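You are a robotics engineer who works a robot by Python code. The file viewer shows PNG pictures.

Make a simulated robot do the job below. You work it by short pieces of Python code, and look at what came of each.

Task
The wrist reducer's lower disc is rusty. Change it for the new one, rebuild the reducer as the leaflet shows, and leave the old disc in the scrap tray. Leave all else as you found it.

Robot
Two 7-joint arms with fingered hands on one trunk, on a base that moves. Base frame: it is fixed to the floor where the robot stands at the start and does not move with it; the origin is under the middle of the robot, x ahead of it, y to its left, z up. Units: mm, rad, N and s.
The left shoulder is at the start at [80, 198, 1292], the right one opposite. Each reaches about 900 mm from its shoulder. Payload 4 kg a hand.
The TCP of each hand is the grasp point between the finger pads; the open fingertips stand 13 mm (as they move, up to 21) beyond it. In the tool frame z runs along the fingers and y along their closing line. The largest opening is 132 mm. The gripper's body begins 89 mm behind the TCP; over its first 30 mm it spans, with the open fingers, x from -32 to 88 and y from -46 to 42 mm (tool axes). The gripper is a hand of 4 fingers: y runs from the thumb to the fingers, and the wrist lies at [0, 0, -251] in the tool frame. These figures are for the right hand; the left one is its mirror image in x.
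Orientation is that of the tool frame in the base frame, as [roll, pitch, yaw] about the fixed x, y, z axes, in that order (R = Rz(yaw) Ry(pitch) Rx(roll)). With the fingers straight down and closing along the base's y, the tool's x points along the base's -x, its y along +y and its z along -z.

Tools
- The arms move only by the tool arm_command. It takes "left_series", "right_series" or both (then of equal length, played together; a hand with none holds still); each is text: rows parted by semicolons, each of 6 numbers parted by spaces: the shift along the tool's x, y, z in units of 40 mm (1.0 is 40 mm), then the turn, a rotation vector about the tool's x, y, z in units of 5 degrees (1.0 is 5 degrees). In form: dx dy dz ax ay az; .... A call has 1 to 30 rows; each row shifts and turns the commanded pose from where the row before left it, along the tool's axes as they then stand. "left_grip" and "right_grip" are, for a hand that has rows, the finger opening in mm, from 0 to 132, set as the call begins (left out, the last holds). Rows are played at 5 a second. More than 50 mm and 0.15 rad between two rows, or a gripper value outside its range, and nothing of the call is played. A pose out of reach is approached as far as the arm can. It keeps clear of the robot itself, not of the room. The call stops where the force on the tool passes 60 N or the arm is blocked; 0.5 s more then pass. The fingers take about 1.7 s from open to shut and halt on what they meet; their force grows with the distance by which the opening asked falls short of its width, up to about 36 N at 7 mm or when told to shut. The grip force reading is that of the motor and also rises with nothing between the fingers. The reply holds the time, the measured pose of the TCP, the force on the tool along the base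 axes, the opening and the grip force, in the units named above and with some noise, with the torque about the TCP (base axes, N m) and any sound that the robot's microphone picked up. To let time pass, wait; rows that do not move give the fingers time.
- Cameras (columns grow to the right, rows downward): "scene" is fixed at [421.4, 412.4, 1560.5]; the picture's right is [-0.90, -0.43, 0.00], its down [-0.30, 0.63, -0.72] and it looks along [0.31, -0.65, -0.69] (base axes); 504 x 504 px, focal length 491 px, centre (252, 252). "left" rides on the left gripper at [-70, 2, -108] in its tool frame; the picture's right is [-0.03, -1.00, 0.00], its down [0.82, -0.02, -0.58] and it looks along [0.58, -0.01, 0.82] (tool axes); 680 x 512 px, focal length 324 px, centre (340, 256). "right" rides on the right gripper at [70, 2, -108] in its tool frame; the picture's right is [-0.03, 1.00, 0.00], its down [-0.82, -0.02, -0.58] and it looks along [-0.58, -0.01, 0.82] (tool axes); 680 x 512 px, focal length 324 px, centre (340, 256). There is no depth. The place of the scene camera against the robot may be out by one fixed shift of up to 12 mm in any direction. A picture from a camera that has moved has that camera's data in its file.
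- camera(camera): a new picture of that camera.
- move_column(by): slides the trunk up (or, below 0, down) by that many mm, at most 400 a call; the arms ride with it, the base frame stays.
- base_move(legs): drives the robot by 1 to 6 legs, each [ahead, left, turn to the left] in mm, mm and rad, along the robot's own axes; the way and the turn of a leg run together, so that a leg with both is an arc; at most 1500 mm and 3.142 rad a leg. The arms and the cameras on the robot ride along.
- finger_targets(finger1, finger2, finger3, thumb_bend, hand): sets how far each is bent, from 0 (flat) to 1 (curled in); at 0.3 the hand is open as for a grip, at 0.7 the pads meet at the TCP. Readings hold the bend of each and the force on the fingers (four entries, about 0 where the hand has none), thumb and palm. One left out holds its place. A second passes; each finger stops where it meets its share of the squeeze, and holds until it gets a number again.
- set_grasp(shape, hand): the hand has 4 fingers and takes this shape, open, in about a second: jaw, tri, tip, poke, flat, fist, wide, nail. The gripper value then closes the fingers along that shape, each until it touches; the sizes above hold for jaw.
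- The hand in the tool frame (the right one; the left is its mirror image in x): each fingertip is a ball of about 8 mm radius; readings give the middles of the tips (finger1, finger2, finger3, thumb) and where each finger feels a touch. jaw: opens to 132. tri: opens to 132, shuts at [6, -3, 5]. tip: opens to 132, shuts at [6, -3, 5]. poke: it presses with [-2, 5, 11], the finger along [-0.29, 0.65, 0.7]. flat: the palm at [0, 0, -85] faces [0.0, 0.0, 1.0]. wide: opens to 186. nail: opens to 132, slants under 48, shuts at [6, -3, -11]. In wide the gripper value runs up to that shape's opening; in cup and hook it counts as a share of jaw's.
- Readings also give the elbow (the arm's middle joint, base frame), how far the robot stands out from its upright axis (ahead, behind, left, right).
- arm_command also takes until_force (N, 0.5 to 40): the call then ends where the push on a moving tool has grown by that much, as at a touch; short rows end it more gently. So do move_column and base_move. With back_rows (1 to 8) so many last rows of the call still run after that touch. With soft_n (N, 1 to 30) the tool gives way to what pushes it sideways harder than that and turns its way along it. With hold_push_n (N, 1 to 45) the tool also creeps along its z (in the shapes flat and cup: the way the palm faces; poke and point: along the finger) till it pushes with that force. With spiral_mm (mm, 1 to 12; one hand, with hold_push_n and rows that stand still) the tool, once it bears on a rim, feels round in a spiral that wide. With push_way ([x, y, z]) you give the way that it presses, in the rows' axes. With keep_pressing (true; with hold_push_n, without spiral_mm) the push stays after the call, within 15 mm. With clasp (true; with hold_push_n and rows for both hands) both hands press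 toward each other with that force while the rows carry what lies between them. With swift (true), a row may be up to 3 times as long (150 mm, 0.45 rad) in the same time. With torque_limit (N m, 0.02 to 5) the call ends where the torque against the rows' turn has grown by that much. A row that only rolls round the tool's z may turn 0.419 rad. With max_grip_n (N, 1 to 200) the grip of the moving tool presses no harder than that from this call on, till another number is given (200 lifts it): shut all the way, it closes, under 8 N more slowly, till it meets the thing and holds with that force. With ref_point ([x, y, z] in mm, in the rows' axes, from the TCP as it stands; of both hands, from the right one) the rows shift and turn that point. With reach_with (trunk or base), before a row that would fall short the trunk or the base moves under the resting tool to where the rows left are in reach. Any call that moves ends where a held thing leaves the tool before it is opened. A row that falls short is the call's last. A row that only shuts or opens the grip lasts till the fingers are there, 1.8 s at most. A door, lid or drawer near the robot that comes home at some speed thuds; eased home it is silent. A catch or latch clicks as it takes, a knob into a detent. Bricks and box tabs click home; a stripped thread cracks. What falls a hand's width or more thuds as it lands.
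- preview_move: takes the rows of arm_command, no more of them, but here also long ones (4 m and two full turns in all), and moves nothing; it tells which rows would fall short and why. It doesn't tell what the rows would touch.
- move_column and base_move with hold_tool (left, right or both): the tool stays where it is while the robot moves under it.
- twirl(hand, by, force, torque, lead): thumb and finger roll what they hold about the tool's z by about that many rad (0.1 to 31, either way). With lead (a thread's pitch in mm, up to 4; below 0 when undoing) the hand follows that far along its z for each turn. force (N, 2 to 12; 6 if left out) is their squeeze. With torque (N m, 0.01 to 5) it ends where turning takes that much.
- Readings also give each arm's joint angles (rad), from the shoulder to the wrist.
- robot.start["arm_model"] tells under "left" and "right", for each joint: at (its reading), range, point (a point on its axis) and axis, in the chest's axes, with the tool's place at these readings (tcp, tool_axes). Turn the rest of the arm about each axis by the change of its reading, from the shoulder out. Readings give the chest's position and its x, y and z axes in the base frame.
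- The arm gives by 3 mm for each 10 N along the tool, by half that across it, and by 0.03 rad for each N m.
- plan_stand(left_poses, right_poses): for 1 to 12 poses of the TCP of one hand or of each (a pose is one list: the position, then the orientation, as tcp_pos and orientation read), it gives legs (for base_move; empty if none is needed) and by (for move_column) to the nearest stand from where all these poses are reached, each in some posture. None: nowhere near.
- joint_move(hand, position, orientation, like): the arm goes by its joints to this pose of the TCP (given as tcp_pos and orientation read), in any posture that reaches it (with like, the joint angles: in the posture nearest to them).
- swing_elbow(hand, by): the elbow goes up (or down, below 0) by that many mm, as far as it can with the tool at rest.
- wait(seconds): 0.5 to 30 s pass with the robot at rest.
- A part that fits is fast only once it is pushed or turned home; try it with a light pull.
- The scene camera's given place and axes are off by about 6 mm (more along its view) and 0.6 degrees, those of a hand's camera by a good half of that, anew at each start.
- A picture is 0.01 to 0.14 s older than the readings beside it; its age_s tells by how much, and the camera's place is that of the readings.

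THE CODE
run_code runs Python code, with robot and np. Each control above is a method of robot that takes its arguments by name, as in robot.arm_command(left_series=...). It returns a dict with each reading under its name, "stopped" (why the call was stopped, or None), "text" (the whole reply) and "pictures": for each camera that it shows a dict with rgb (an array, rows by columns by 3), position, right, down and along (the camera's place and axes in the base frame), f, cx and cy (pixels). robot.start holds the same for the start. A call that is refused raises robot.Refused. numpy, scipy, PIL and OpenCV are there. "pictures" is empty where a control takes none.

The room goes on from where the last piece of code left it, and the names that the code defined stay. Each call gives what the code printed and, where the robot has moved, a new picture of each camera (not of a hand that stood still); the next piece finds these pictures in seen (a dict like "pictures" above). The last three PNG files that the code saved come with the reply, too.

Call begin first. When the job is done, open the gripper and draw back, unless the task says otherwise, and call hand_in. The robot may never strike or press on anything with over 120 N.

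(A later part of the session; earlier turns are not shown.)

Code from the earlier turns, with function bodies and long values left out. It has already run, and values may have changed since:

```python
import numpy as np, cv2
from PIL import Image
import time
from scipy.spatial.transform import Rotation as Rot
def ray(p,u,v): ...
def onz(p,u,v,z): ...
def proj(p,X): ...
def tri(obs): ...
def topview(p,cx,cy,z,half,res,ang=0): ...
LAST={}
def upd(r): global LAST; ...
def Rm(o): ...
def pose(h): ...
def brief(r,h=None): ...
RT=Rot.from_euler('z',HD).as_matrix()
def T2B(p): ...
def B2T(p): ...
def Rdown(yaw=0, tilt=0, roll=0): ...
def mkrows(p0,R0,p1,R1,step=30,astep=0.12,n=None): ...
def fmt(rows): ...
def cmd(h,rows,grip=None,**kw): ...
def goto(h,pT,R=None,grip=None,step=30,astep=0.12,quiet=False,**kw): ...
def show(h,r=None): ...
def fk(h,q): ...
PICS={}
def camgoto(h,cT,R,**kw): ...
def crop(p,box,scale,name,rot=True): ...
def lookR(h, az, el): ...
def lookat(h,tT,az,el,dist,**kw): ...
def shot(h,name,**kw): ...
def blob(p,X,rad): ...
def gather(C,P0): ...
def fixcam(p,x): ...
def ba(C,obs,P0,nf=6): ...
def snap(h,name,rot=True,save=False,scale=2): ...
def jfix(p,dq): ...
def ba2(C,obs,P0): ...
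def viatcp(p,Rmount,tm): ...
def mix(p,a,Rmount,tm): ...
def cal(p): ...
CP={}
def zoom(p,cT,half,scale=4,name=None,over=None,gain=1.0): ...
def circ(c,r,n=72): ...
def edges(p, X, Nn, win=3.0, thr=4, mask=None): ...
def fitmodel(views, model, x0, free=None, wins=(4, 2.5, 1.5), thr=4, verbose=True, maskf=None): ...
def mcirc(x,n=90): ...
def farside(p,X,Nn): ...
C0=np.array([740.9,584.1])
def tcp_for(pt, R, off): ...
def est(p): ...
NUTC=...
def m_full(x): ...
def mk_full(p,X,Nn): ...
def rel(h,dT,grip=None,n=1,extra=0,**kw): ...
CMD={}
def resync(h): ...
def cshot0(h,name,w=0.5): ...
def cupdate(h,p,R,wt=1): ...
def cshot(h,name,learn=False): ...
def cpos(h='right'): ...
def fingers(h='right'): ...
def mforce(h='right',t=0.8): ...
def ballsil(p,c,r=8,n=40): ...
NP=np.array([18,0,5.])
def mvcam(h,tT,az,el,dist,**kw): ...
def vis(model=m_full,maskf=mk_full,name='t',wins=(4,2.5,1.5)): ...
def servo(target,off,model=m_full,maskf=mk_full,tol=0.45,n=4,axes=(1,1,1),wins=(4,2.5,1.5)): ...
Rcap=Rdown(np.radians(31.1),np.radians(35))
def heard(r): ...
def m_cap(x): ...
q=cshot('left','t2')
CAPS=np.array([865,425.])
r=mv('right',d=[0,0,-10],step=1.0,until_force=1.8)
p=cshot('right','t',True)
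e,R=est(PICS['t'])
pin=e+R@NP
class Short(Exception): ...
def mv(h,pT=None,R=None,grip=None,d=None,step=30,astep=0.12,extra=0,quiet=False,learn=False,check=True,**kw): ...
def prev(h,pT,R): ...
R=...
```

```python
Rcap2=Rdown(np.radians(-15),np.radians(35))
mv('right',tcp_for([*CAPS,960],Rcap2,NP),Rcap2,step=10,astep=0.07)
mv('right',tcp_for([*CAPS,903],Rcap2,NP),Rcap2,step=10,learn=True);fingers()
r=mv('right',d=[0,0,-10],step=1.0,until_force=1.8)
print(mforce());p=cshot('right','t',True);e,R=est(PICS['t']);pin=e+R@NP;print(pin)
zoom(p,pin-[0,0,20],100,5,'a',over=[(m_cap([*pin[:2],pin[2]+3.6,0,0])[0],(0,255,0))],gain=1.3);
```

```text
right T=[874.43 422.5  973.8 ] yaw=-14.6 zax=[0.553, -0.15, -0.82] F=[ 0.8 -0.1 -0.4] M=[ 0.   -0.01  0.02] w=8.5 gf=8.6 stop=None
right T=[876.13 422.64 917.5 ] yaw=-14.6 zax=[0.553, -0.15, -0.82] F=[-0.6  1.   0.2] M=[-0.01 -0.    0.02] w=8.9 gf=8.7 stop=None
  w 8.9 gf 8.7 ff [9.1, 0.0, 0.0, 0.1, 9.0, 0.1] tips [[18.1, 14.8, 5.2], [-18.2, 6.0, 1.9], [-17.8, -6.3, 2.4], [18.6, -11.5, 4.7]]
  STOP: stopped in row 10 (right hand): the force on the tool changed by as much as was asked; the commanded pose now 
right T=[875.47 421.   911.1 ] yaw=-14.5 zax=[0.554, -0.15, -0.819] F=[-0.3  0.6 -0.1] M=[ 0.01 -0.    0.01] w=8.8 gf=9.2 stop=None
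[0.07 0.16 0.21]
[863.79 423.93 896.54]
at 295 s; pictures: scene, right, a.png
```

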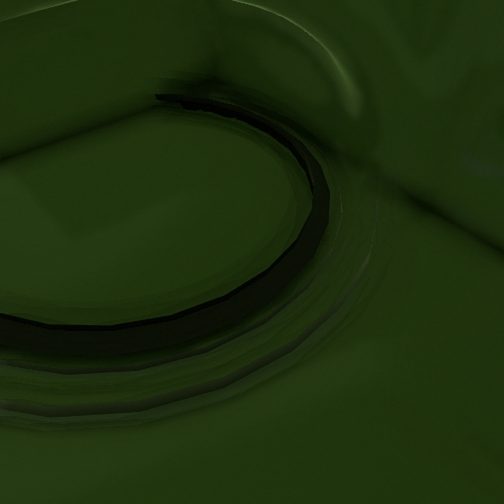

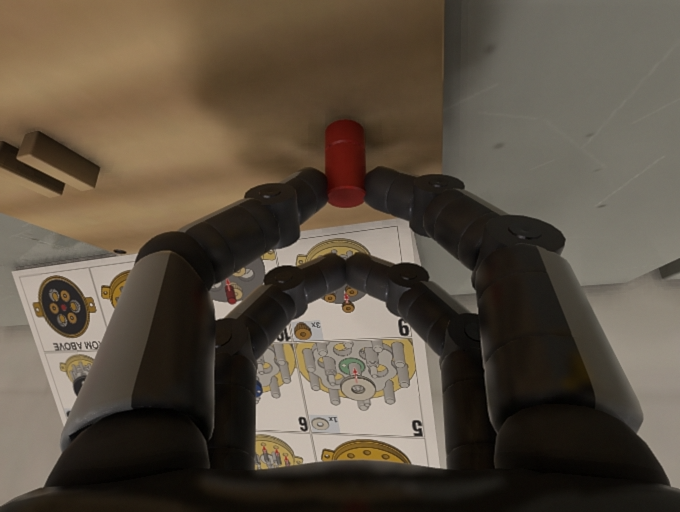

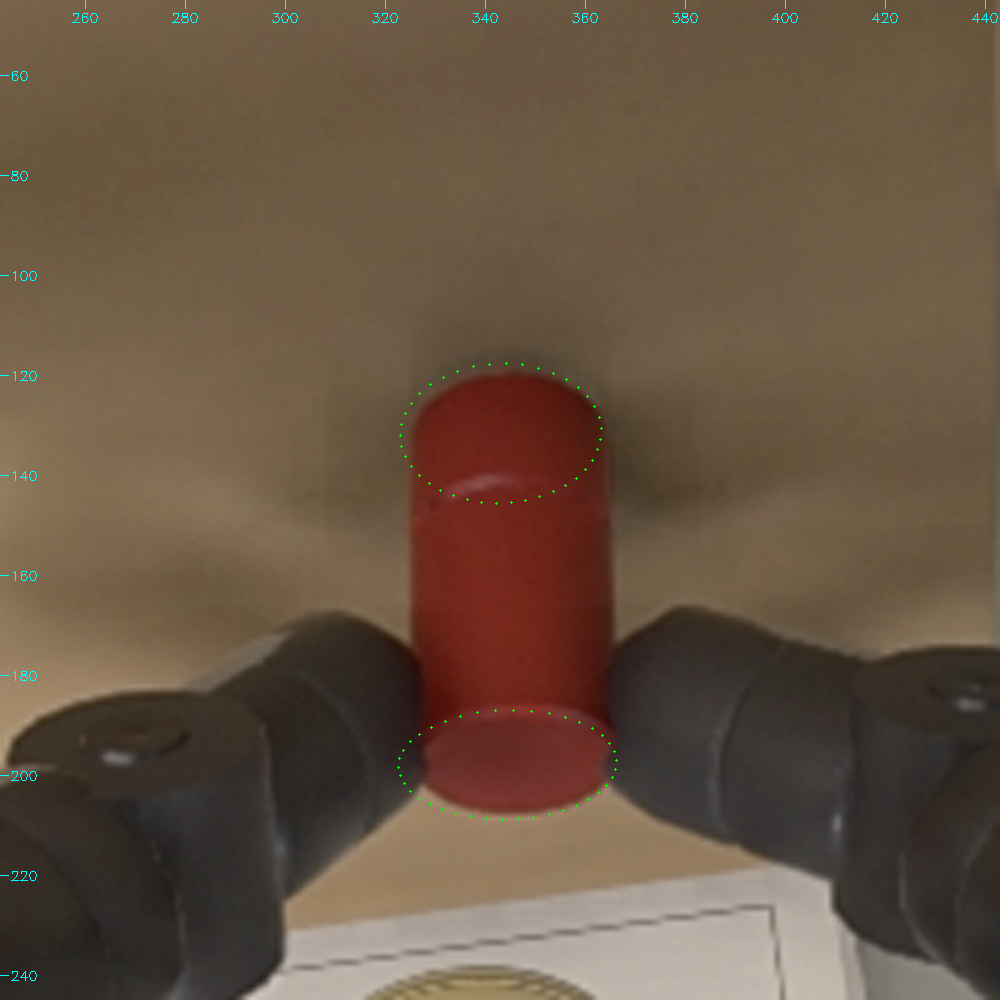

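```python
mv('right',d=[0,0,-0.6],quiet=True);print(mforce())
mv('right',grip=28,extra=2);fingers()
p=cshot('right','capst0',True)
mv('right',d=[0,0,30],step=8)
p=cshot('right','capst1',True)
mv('right',d=[0,0,50],grip=70)
mv('right',[800,470,1000],Rdown(0,0),learn=True)
p=cshot('right','capst2',True)
caps=fitmodel([CP['capst0'],CP['capst1'],CP['capst2']],mcirc,[864,424,899.7,8.05])
mv('right',[720,584,975],Rdown(0,0),grip=110,learn=True);pa=cshot('right','B0',True)
mv('right',[735,570,965],Rdown(np.radians(31),np.radians(20)),learn=True);pb=cshot('right','B1',True)
mv('right',[735,600,965],Rdown(np.radians(-80),np.radians(10)),learn=True);pc=cshot('right','B2',True)
def m_nocap(x):
    parts=[mcirc([*C0,913.4,67.9],120)]+[mcirc([*c,4.38],30) for c in NUTC.values()]
    return np.vstack([a for a,b in parts])+x[:3],np.vstack([b for a,b in parts])
def anchor(p,model,maskf=None,wins=(4,2.5,1.5)):
    x=fitmodel([p],model,[0,0,0],verbose=False,maskf=maskf,wins=wins);q=dict(p);q['position']=p['position']-x;print('anchor',x);return q
VB=[anchor(p,m_nocap,mk_full) for p in(pa,pb,pc)]
tip=fitmodel(VB,mcirc,[*C0,926,3],wins=(6,3,1.5))
Image.fromarray(np.hstack([zoom(p,[*C0,920],60,4,over=[(mcirc(tip,20)[0],(0,255,0))],gain=1.3) for p in VB])).save('a.png')
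```

```text
[ 0.06 -0.26  1.57]
right T=[875.49 420.23 910.9 ] yaw=-14.5 zax=[0.553, -0.149, -0.82] F=[-0.7 -0.4  0.3] M=[-0.04 -0.01  0.  ] w=27.1 gf=0.0 stop=None
  w 27.1 gf 0.0 ff [0.0, 0.0, 0.1, 0.0, 0.0, 0.1] tips [[17.8, 22.1, 4.3], [-18.4, 21.5, 4.5], [-18.4, -21.9, 5.2], [19.0, -22.6, 5.1]]
right T=[875.65 421.08 940.7 ] yaw=-14.6 zax=[0.553, -0.15, -0.82] F=[ 0.5 -0.2 -0.7] M=[-0.01 -0.03  0.  ] w=27.5 gf=0.1 stop=None
right T=[874.48 420.75 991.3 ] yaw=-14.5 zax=[0.555, -0.15, -0.818] F=[ 0.9  0.3 -1.1] M=[-0.   -0.01 -0.02] w=69.2 gf=0.1 stop=None
right T=[ 799.78  472.13 1000.6 ] yaw=-0.3 zax=[0.0, 0.005, -1.0] F=[ 0.7  0.3 -0.4] M=[-0.03 -0.   -0.02] w=69.6 gf=0.1 stop=None
fit [863.18 424.71 900.78   7.86] n [84, 85, 75] of 90 med|r| 0.38
right T=[720.82 585.61 975.6 ] yaw=0.1 zax=[0.002, -0.001, -1.0] F=[0.1 0.2 0.3] M=[-0.03 -0.01 -0.01] w=109.6 gf=0.0 stop=None
right T=[735.45 570.27 964.4 ] yaw=31.0 zax=[0.299, 0.174, -0.938] F=[ 0.5 -0.1  0.1] M=[-0.04  0.03 -0.03] w=109.6 gf=0.0 stop=None
right T=[735.53 600.15 962.7 ] yaw=-80.0 zax=[0.029, -0.168, -0.985] F=[ 0.7 -0.2  0.2] M=[-0.01  0.    0.01] w=109.6 gf=0.0 stop=None
anchor [-0.15 -0.11  0.22]
anchor [0.41 0.44 0.18]
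anchor [ 0.13 -0.05 -0.41]
fit [740.95 584.06 924.34   2.91] n [90, 79, 90] of 90 med|r| 0.12
at 314 s; pictures: scene, right, a.png
```

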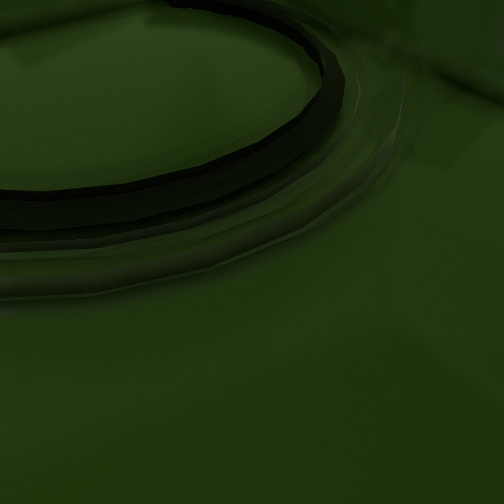

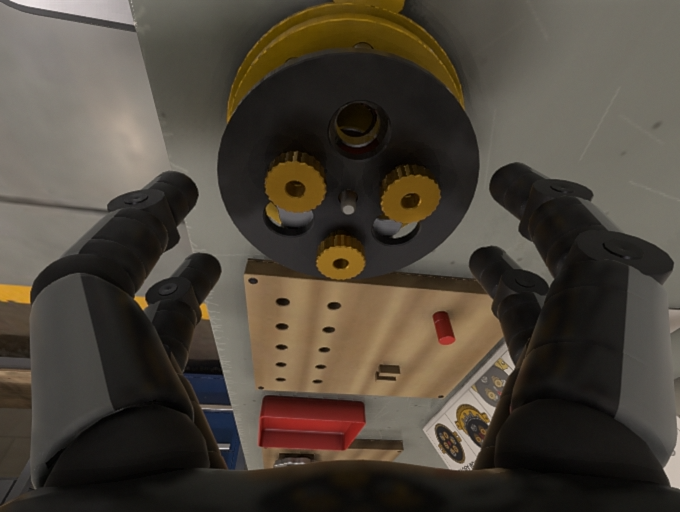

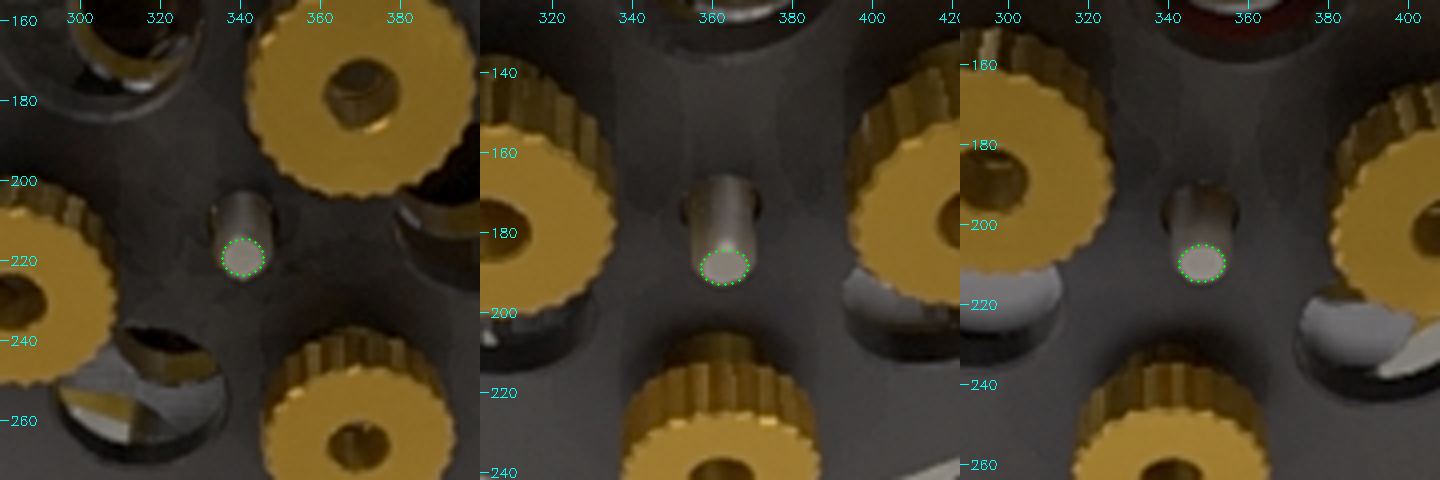

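```python
mv('left',[590,800,1090],lookR('left',np.radians(-50),np.radians(28)))
FP=np.array([0,0,5.])
def yawmv(h,y0,y1,pT,**kw):
    n=int(np.ceil(abs(y1-y0)/95))
    p0=cpos(h)
    for i in range(1,n+1):
        r=mv(h,p0+(np.array(pT)-p0)*i/n,Rdown(np.radians(y0+(y1-y0)*i/n)),quiet=True,**kw)
        if r['stopped']: break
    return r
nN=NUTC['nN']
mv('right',[nN[0],nN[1],965],Rdown(np.radians(-118.9)),grip=18,learn=True)
mv('right',[nN[0],nN[1],953],learn=True)
p,e,R,x=servo([nN[0],nN[1],948],FP,m_nocap,n=3)
print(LAST['right_joint angles']);print([l for l in robot.wait(seconds=0.5)['text'].split('\n') if 'allow' in l])
p0,R0,_=CMD['right']
print(robot.preview_move(right_series=fmt([np.r_[0,0,17/40,0,0,0]]+[np.r_[0,0,0,0,0,-3]]*12))['text'][:300])
zoom(p,nN,130,4,'a',over=[(m_nocap(x)[0],(0,255,0))],gain=1.3);
```

```text
left T=[ 590.17  799.75 1089.1 ] yaw=129.9 zax=[0.291, -0.35, -0.891] F=[ 0.5 -0.6 -0.6] M=[-0.03 -0.01  0.  ] w=185.0 gf=0.1 stop=None
right T=[712.75 599.71 966.7 ] yaw=-119.0 zax=[0.001, -0.004, -1.0] F=[-0.3  0.2  0. ] M=[0.01 0.03 0.04] w=19.4 gf=0.0 stop=None
right T=[713.16 598.36 952.9 ] yaw=-119.0 zax=[-0.0, -0.006, -1.0] F=[0. 0. 0.] M=[-0.02  0.   -0.02] w=17.6 gf=0.1 stop=None
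  servo at [713.56 598.58 948.27] err [ 0.16  0.53 -0.27] off [-0.16 -0.22  0.14]
  servo at [714.21 598.91 947.16] err [-0.49  0.2   0.84] off [-0.02 -0.09 -0.2 ]
  servo at [713.53 599.02 947.77] err [0.18 0.09 0.23] off [-0.51 -0.02  0.22]
[-0.255, 0.15, 0.188, 1.689, 1.953, 2.74, 2.707]
[]
every row is in reach
right fingertips at the last pose, as now bent (base frame): [[876.0, 241.0, 931.0], [905.0, 262.0, 931.0], [925.0, 234.0, 931.0], [895.0, 213.0, 931.0]]
at 322 s; pictures: scene, right, left, a.png
```

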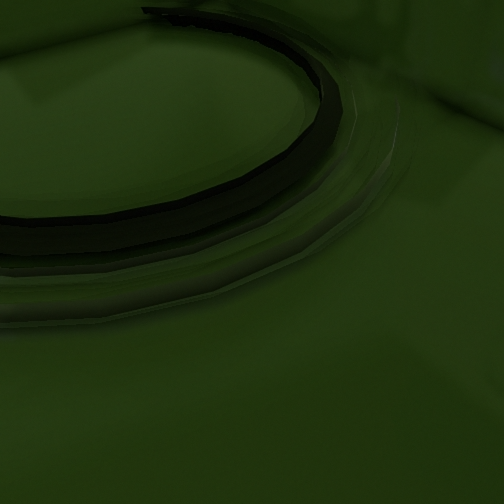

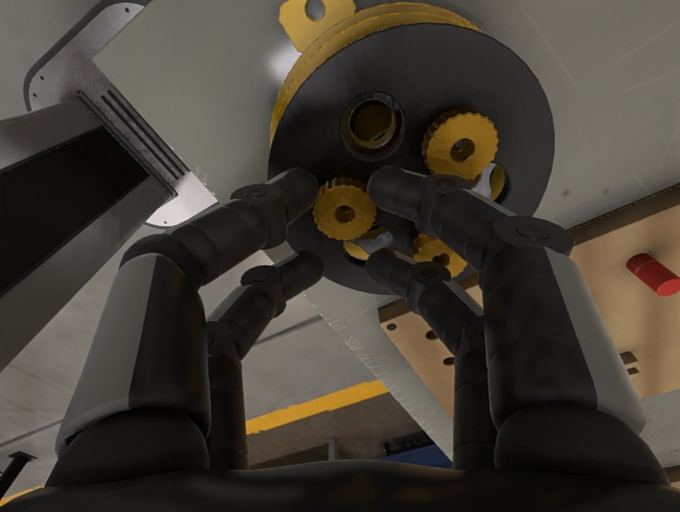

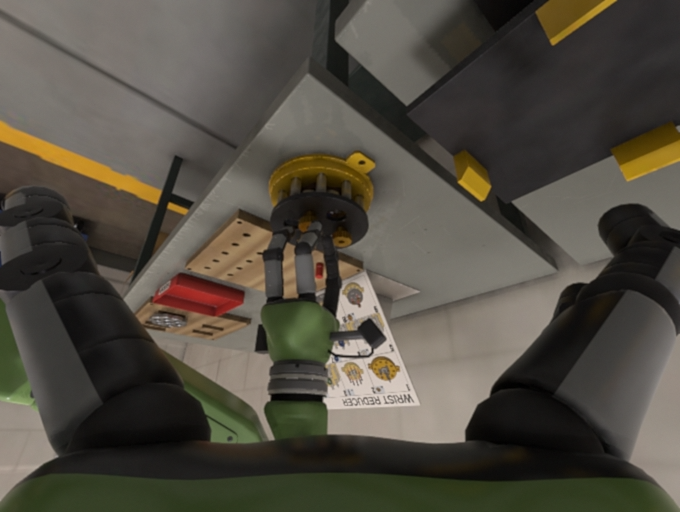

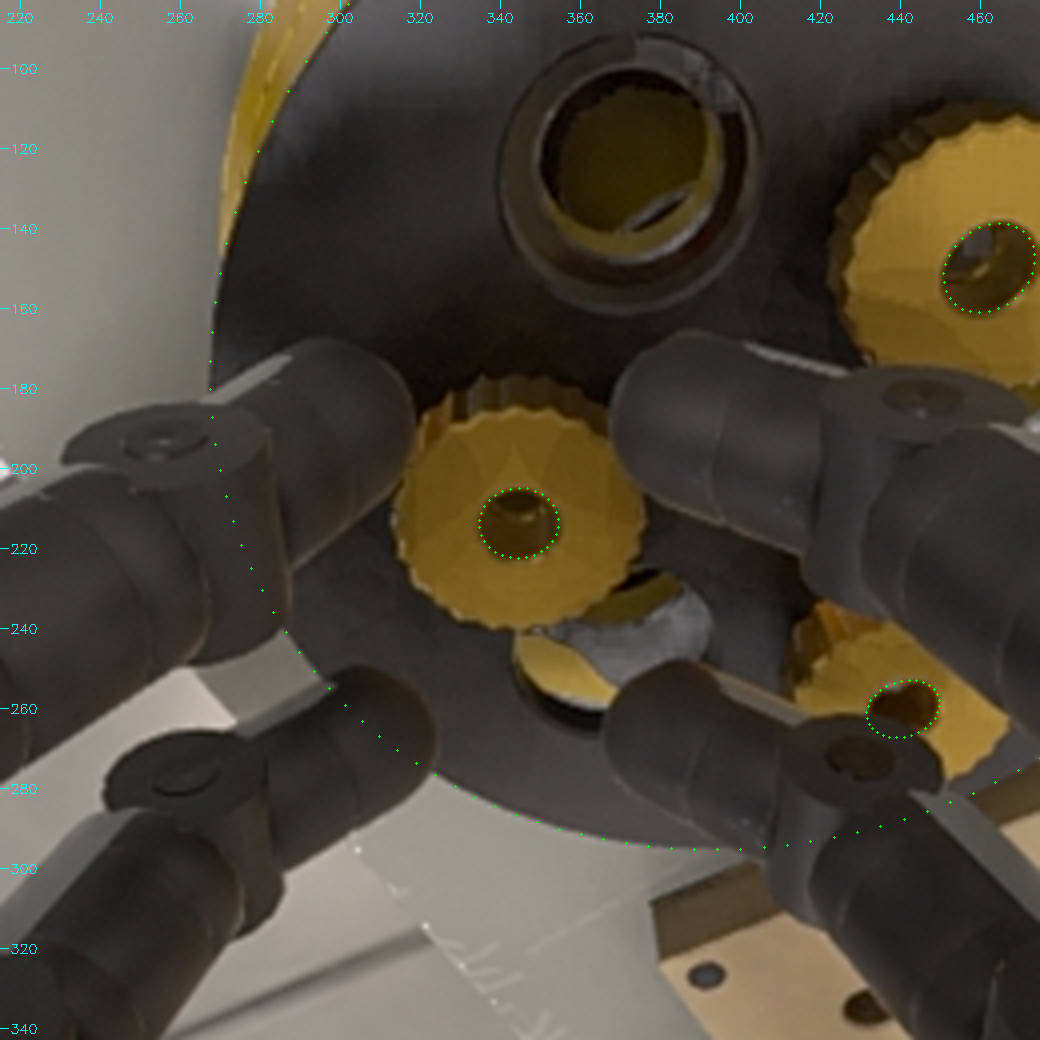

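```python
r=mv('right',d=[0,0,929.3-947.8],step=3,until_force=3)
print(mforce())
r=mv('right',grip=0,extra=4,max_grip_n=20);fingers();print(mforce())
p,e,R,x=vis(m_nocap);print(e+R@FP);ims=[zoom(p,nN,80,4,gain=1.3)]
def turn(deg,dz=0,stepdeg=10,extra=0,**kw):
    p0,R0,n=CMD['right'];R=Rot.from_euler('z',np.radians(deg)).as_matrix()@R0
    return mv('right',d=[0,0,dz],R=R,astep=np.radians(stepdeg)*1.001,quiet=True,extra=extra,check=False,**kw)
for i in range(4):
    r=turn(4,0.03,stepdeg=2);print(B2T(r['right_moment']),mforce(t=0.5),B2T(LAST['right_moment']),LAST['right_finger forces'])
p,e,R,x=vis(m_nocap);print(e+R@FP);ims.append(zoom(p,nN,80,4,over=[(m_nocap(x)[0],(0,255,0))],gain=1.3))
Image.fromarray(np.hstack(ims)).save('a.png')
```

```text
right T=[713.05 599.08 933.3 ] yaw=-118.9 zax=[-0.001, -0.004, -1.0] F=[-1.1  0.4 -0.6] M=[-0.    0.03  0.03] w=17.6 gf=0.1 stop=None
[-0.03  0.06 -0.29]
right T=[713.58 599.11 933.1 ] yaw=-118.9 zax=[-0.001, -0.004, -1.0] F=[ 1.3 -0.1 -1.2] M=[-0.01  0.    0.  ] w=0.0 gf=17.1 stop=None
  w 0.0 gf 17.1 ff [0.0, 0.0, 0.0, 0.0, 0.0, 0.1] tips [[17.9, 7.3, 4.9], [-18.1, 4.6, 4.3], [-17.8, -5.1, 5.2], [18.4, -4.1, 4.0]]
[ 2.01 -0.23 -0.08]
[713.92 598.87 927.55]
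[ 0.01 -0.   -0.05] [1.68 0.24 0.25] [-0.01 -0.02 -0.01] [0.0, 0.0, 0.1, 0.0, 0.1, 0.1]
[ 0.    0.   -0.06] [ 1.56  0.47 -0.11] [ 0.04  0.04 -0.03] [0.1, 0.0, 0.1, 0.0, 0.1, 0.0]
[-0.06  0.03 -0.03] [ 1.36  0.52 -0.13] [-0.01  0.   -0.01] [0.0, 0.0, 0.1, 0.0, 0.0, 0.0]
[ 0.01 -0.03 -0.04] [-0.75  2.18 -4.66] [ 0.01  0.04 -0.01] [0.1, 0.1, 0.0, 0.1, 0.1, 0.0]
[714.55 598.66 928.67]
at 335 s; pictures: scene, right, a.png
```

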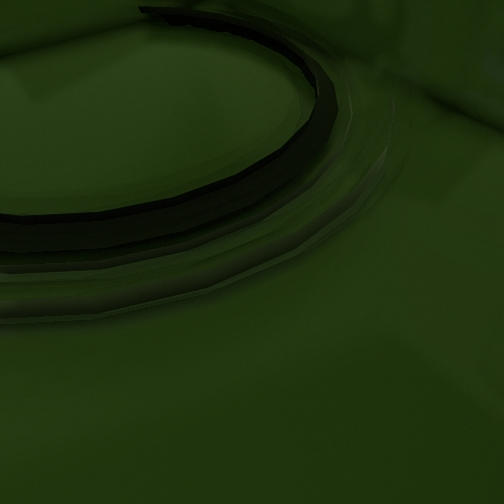

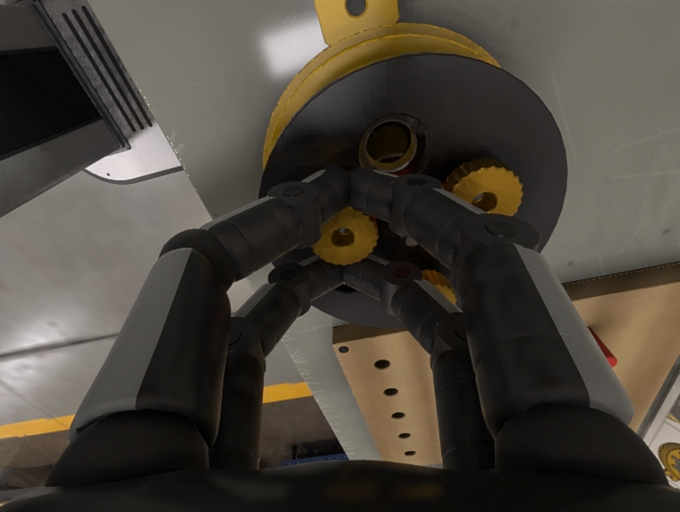

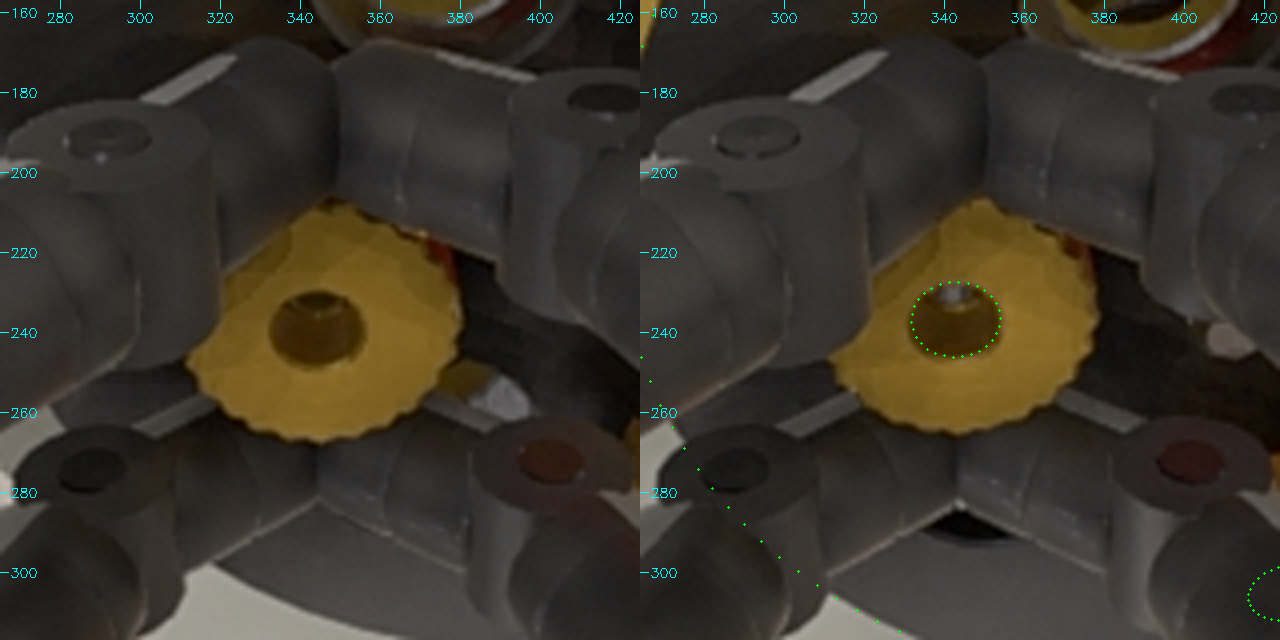

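```python
def knurl(p,c,N=None,r=13.5):
    X,Nn=mcirc([*c,r],360)
    i,e,n=edges(p,X,Nn,win=2.5,thr=8)
    P=np.array([onz(p,u,v,c[2]) for u,v in e]);d=P[:,:2]-c[:2];rad=np.hypot(*d.T);th=np.arctan2(d[:,1],d[:,0])
    out={}
    for k in([N] if N else range(16,34)):
        A=np.stack([np.ones_like(th),np.cos(th),np.sin(th),np.cos(k*th),np.sin(k*th)],-1)
        s=np.linalg.lstsq(A,rad,rcond=None)[0];out[k]=(np.hypot(s[3],s[4]),np.degrees(np.arctan2(s[4],s[3]))/k)
    return out
o=knurl(anchor(CP['A_top'],m_full,mk_full),nN);print({k:round(v[0],2) for k,v in o.items()})
NK=max(o,key=lambda k:o[k][0]);print(NK,o[NK])
def nutstate(c):
    p,e,R,x=vis(m_nocap);q=dict(p);q['position']=p['position']-x
    return q,e,R,knurl(q,c,NK)[NK]
for i in range(5):
    q,e,R,k=nutstate(nN);print('yaw',np.degrees(np.arctan2(-R[1,0],-R[0,0])),'knurl',k,e+R@FP,mforce(t=0.5),B2T(LAST['right_moment']))
    r=turn(3,0,stepdeg=2)
```

```text
anchor [-0.14 -0.13  0.13]
{16: np.float64(0.02), 17: np.float64(0.04), 18: np.float64(0.03), 19: np.float64(0.04), 20: np.float64(0.04), 21: np.float64(0.0), 22: np.float64(0.01), 23: np.float64(0.06), 24: np.float64(0.13), 25: np.float64(0.03), 26: np.float64(0.02), 27: np.float64(0.02), 28: np.float64(0.01), 29: np.float64(0.01), 30: np.float64(0.01), 31: np.float64(0.02), 32: np.float64(0.01), 33: np.float64(0.02)}
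24 (np.float64(0.1321378220604855), np.float64(1.328621882321799))
yaw -103.16101951807252 knurl (np.float64(0.10624684546645943), np.float64(1.576792320730757)) [714.56 598.66 928.66] [-1.04  2.21 -4.95] [0.   0.04 0.  ]
yaw -100.24565453915724 knurl (np.float64(0.08218853537500366), np.float64(3.283346046908426)) [714.46 598.73 928.62] [-0.16  0.65 -3.56] [-0.01  0.   -0.03]
yaw -96.9211411637573 knurl (np.float64(0.10204750728710076), np.float64(7.444657058355929)) [714.31 598.76 928.74] [ 0.86  0.69 -3.55] [-0.04  0.01  0.02]
yaw -93.8804301884201 knurl (np.float64(0.10243142779237085), np.float64(-6.135673813460322)) [714.24 598.78 928.72] [ 1.77  0.58 -3.17] [-0.   -0.01 -0.02]
yaw -91.01203395250597 knurl (np.float64(0.12081971129640207), np.float64(-2.7370670247582396)) [714.34 598.9  928.78] [ 1.47  0.91 -3.02] [ 0.    0.   -0.06]
at 344 s; pictures: scene, right
```

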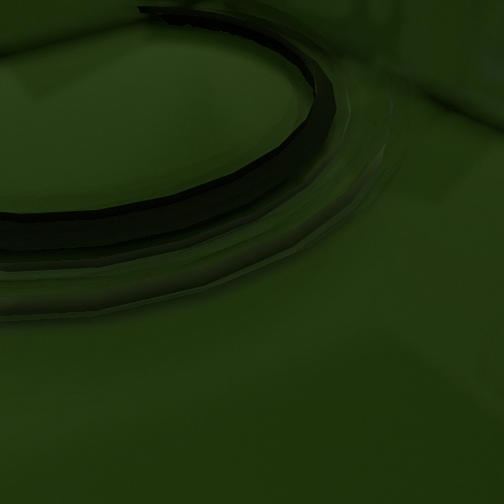

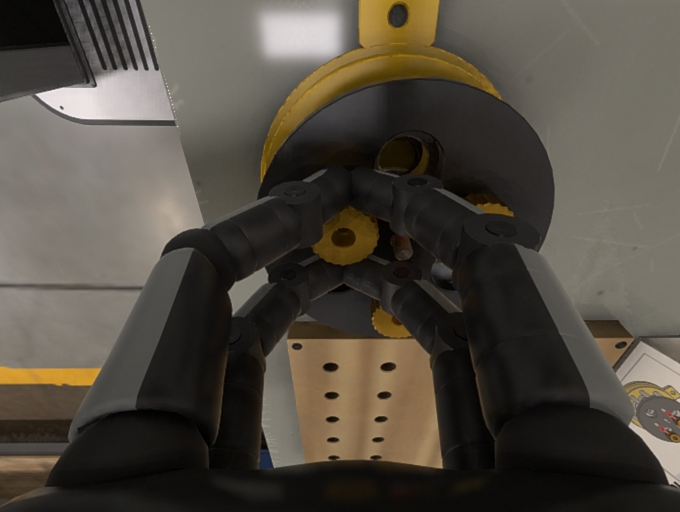

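```python
def cyaw():
    R=RT.T@CMD['right'][1];return np.degrees(np.arctan2(-R[1,0],-R[0,0]))
for i in range(5):
    r=turn((61.1-cyaw())/(5-i),0,stepdeg=6);print(round(cyaw()),mforce(t=0.5),B2T(LAST['right_moment']),LAST['right_width'])
mv('right',grip=20,extra=2,quiet=True)
mv('right',d=[0,0,14],step=7,quiet=True)
def m_except(keys):
    def m(x):
        parts=[mcirc([*C0,913.4,67.9],120),mcirc([*C0,924.34,2.9],20)]+[mcirc([*c,4.38],30) for k,c in NUTC.items() if k not in keys]
        return np.vstack([a for a,b in parts])+x[:3],np.vstack([b for a,b in parts])
    return m
def nutz(key,z0,others):
    p,e,R,x=vis(m_except(others));q=dict(p);q['position']=p['position']-x
    f=fitmodel([q],mcirc,[*NUTC[key][:2],z0,4.38],free=[2],wins=(4,2,1.5),verbose=False)
    return f[2],q,e,R
z,q,e,R=nutz('nN',934,['nN']);print(z,e+R@FP)
zoom(q,nN,100,5,'a',over=[(mcirc([*nN[:2],z,4.38],30)[0],(0,255,0)),(m_except(['nN'])(np.zeros(3))[0],(0,255,255))],gain=1.3);
```

```text
-58 [ 1.58  1.11 -3.2 ] [ 0.    0.01 -0.01] 0.0
-28 [ 2.4   1.96 -1.1 ] [0.   0.01 0.02] 0.0
1 [ 2.55  2.09 -1.61] [ 0.    0.   -0.05] 0.0
31 [ 0.1   3.2  -0.82] [ 0.    0.02 -0.07] 0.0
61 [-3.17  2.84  0.03] [-0.02  0.05 -0.02] 0.0
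933.8385423450726 [713.2  598.23 943.47]
at 358 s; pictures: scene, right, a.png
```

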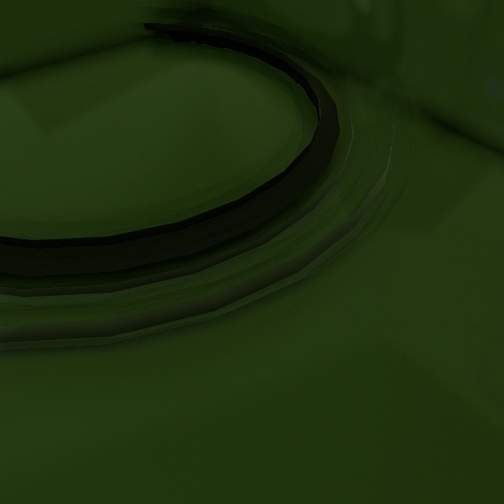

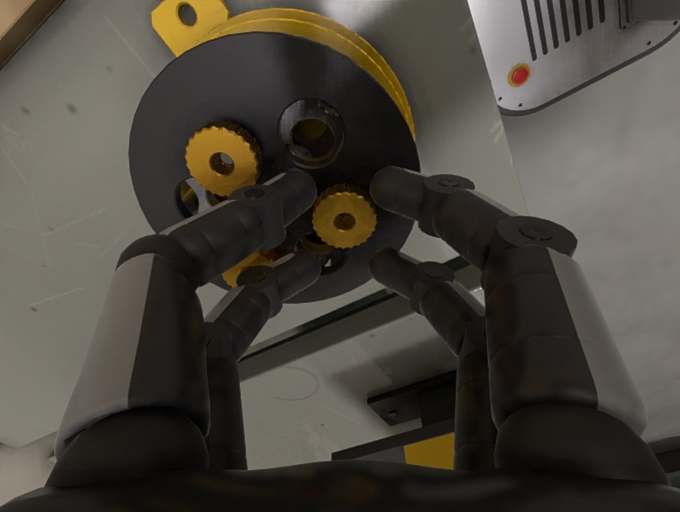

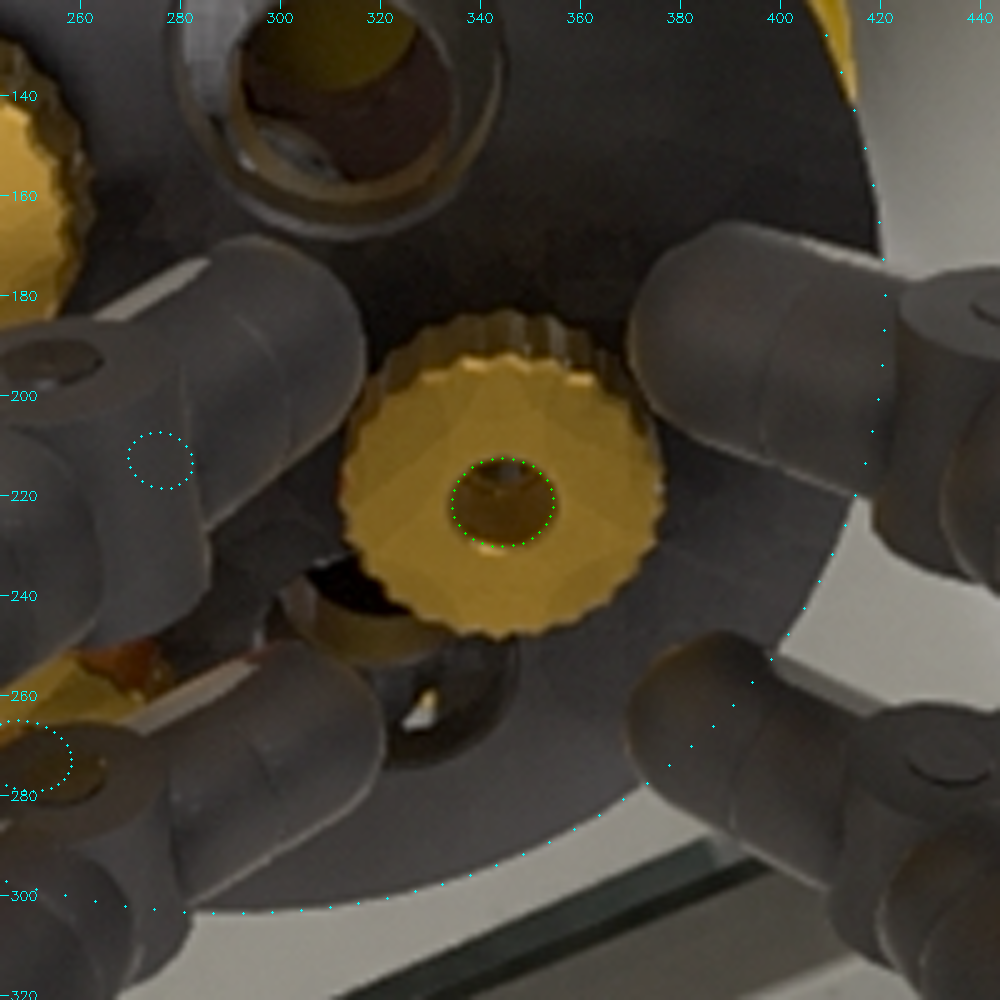

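```python
def fmask(p,name):
    e,R=est(PICS[name]);m=np.zeros((512,680),np.uint8)
    for t in PICS[name]['tips']:
        s=np.sign(t[1]);y=abs(t[1]);a=(y-16)/36
        ch=np.array([t,[t[0],s*(28+28*a),t[2]-16-4*min(a,1)],[t[0],s*(49+15*a),-42-9*min(a,1.3)],[t[0],s*36,-90]]);rad=[9,12,15,16]
        for k in range(3):
            for f in np.linspace(0,1,12):
                X=e+R@(ch[k]*(1-f)+ch[k+1]*f);r=rad[k]*(1-f)+rad[k+1]*f
                uv=proj(p,X)[0];D=(X-p['position'])@p['along']
                cv2.circle(m,(int(uv[0]),int(uv[1])),int(r*p['f']/D*1.03+2),1,-1)
    m[455:]=1
    return m
_edges=edges
def edges(p,X,Nn,win=3.0,thr=4,mask=None):
    if 'fm' in p:
        uv=proj(p,X).astype(int);k=p['fm'][np.clip(uv[:,1],0,511),np.clip(uv[:,0],0,679)]==0
        mask=k if mask is None else mask&k
    return _edges(p,X,Nn,win,thr,mask)
def cshot0(h,name,w=0.5):
    upd(robot.wait(seconds=w));snap(h,name);CP[name]=cal(PICS[name])
    if h=='right': CP[name]['fm']=fmask(CP[name],name)
    return CP[name]
PITCH=1.25
def unscrew(key,ztop,y0,gone,nmax=6):
    # starts open, above the nut, at any yaw; returns (free,ztop)
    c=NUTC[key];model=m_except(gone+[key])
    for s in range(nmax):
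        yawmv('right',cyaw(),y0,[cpos()[0],cpos()[1],ztop+15],astep=0.14)
        z,q,e,R=nutz(key,ztop,gone+[key]);cur=e+R@FP
        if abs(z-ztop)<1.0: ztop=0.5*(z+ztop)
        d=np.array([c[0],c[1],ztop-4.3])-cur
        if np.abs(d[:2]).max()>3: print('far off',d); return False,ztop
        mv('right',d=[d[0],d[1],0],quiet=True)
        r=mv('right',d=[0,0,d[2]],step=4,until_force=4,quiet=True)
        if r['stopped']: return False,ztop
        mv('right',grip=0,extra=3,max_grip_n=20,quiet=True);f0=mforce(t=0.5)
        r=turn(90,PITCH/4,stepdeg=7.5);r=turn(90,PITCH/4,stepdeg=7.5);ztop+=PITCH/2
        f1=mforce(t=0.5);up=0
        while True:
            mv('right',d=[0,0,1.0],quiet=True);up+=1;f2=mforce(t=0.5)
            if f2[2]<-2.5 or up>=4: break
        print('stroke',s,'seen top %.2f'%z,'now %.2f'%ztop,f0,f1,'pull',up,f2)
        if f2[2]>-1.2: return True,ztop+up
        mv('right',d=[0,0,-up],quiet=True)
        mv('right',grip=20,extra=2,quiet=True)
        mv('right',d=[0,0,14],step=7,quiet=True)
    return False,ztop
t0=time.time()
free,zt=unscrew('nN',933.9,-118.9,[],nmax=4); print(free, zt, time.time()-t0)
```

```text
stroke 0 seen top 934.63 now 934.89 [3.61 0.56 0.04] [1.08 2.73 1.23] pull 2 [ 1.17  4.11 -2.62]
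stroke 1 seen top 935.11 now 935.63 [ 1.64  0.34 -0.31] [1.97 3.03 0.56] pull 3 [ 2.71  3.99 -5.1 ]
stroke 2 seen top 935.83 now 936.35 [ 1.23 -1.01 -0.03] [1.18 0.8  1.13] pull 1 [ 1.72  3.24 -2.87]
stroke 3 seen top 936.61 now 937.11 [ 0.9  -1.39  0.17] [-2.17  1.59  1.52] pull 2 [-0.61  1.6  -3.4 ]
False 937.1059562310668 220.93654036521912
at 443 s; pictures: scene
```

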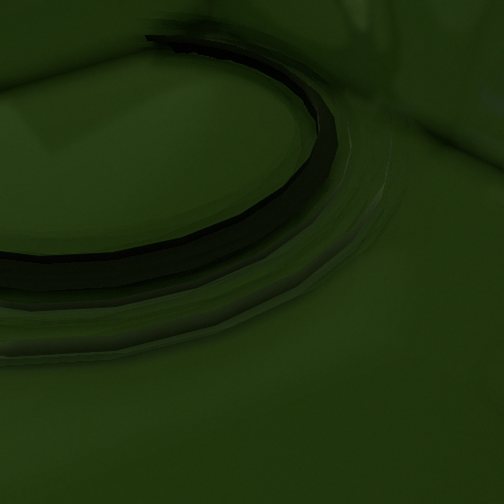

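```python
PITCH=1.35
t0=time.time()
free,zt=unscrew('nN',zt,-118.9,[],nmax=5); print(free, zt, time.time()-t0)
p=cshot('right','t');zoom(p,nN,100,5,'a',gain=1.3);
```

```text
stroke 0 seen top 937.03 now 937.74 [ 0.29 -1.95  0.03] [-2.24 -1.12  1.28] pull 3 [ 0.51  0.76 -6.49]
stroke 1 seen top 937.66 now 938.38 [ 0.23 -3.1  -0.05] [ 1.21 -0.06  0.3 ] pull 1 [ 1.62  0.27 -2.95]
stroke 2 seen top 938.33 now 939.03 [1.78 0.76 0.11] [ 1.63 -0.41  2.04] pull 3 [-0.06  1.47 -3.1 ]
stroke 3 seen top 938.95 now 939.66 [ 1.71 -0.88  0.07] [-0.6  -0.08  0.46] pull 4 [-0.61  0.69 -0.73]
True 943.6642495794333 184.7556962966919
at 528 s; pictures: scene, right, a.png
```

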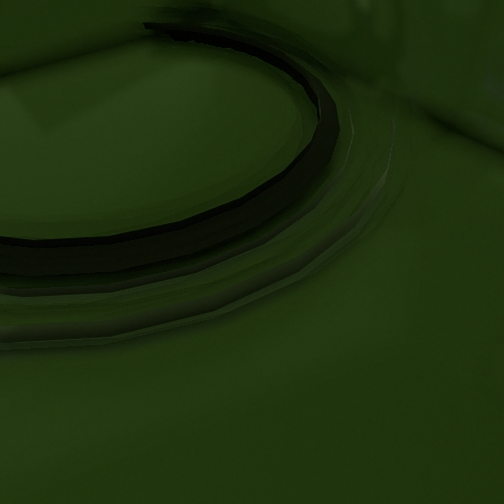

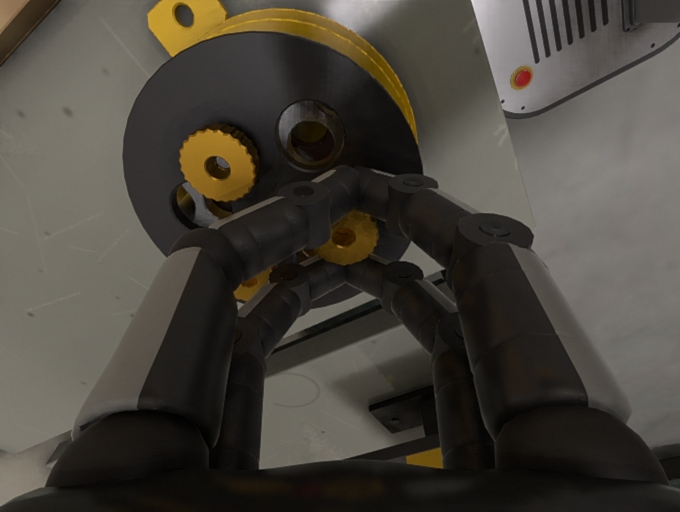

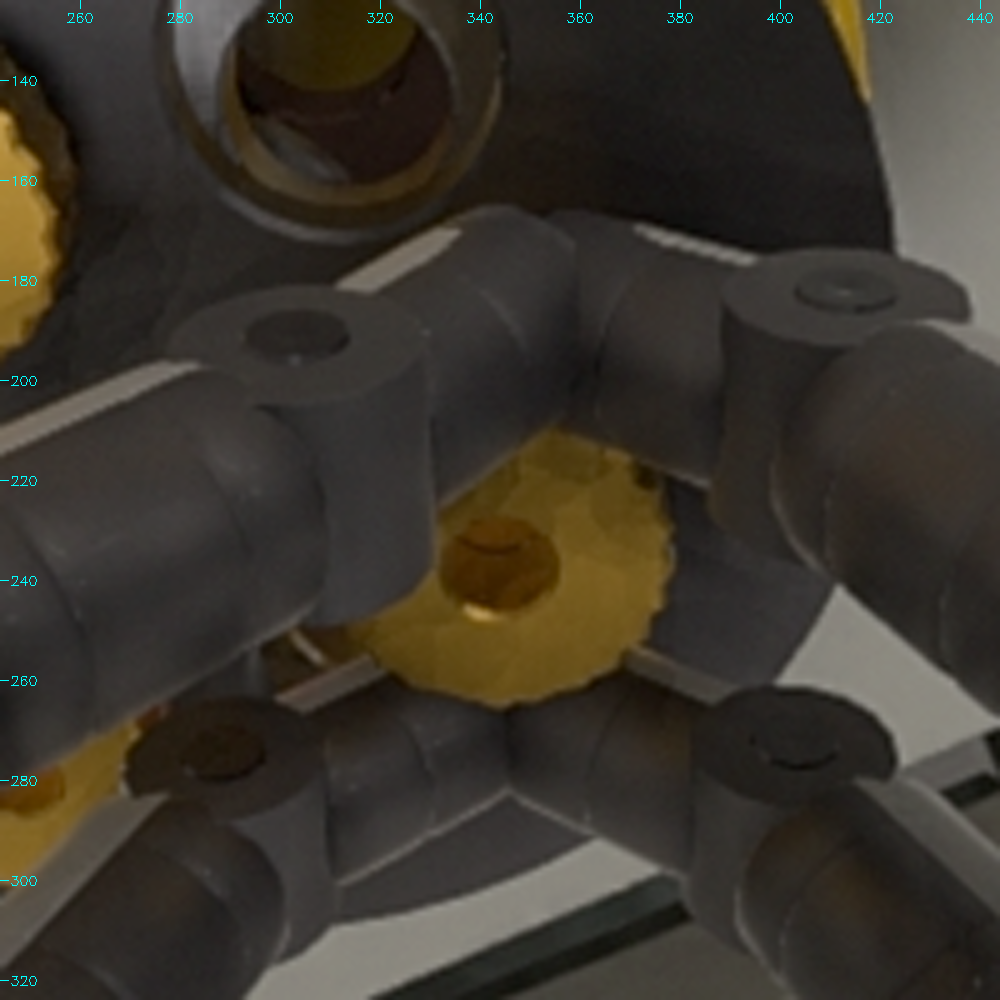

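```python
fingers()
r=mv('right',d=[0,0,8],step=1.5,until_force=3);print(mforce())
if not r['stopped']:
    r=mv('right',d=[0,0,18],step=4);print(mforce())
p=cshot('right','nut_in',True);e,R=est(PICS['nut_in']);zoom(p,e+R@[0,0,20],120,4,'a',gain=1.3)
q=cshot('left','t2');zoom(q,[nN[0],nN[1],945],70,7,'b',gain=1.4);
```

```text
w 0.0 gf 19.7 ff [0.1, 0.1, 0.0, 0.0, 0.1, 0.0] tips [[18.1, 5.8, 5.9], [-18.3, 4.9, 4.8], [-17.6, -4.8, 4.7], [20.4, -0.2, 1.9]]
right T=[713.77 599.42 953.  ] yaw=60.9 zax=[-0.002, -0.003, -1.0] F=[ 0.  -0.5 -1.3] M=[-0.    0.03  0.03] w=0.0 gf=20.1 stop=None
[-0.03  0.05 -0.51]
right T=[713.61 598.12 970.3 ] yaw=60.9 zax=[0.001, -0.002, -1.0] F=[-0.2  0.  -0.5] M=[0.01 0.05 0.01] w=0.0 gf=19.5 stop=None
[ 0.11 -0.11 -0.6 ]
at 534 s; pictures: scene, right, a.png, b.png
```

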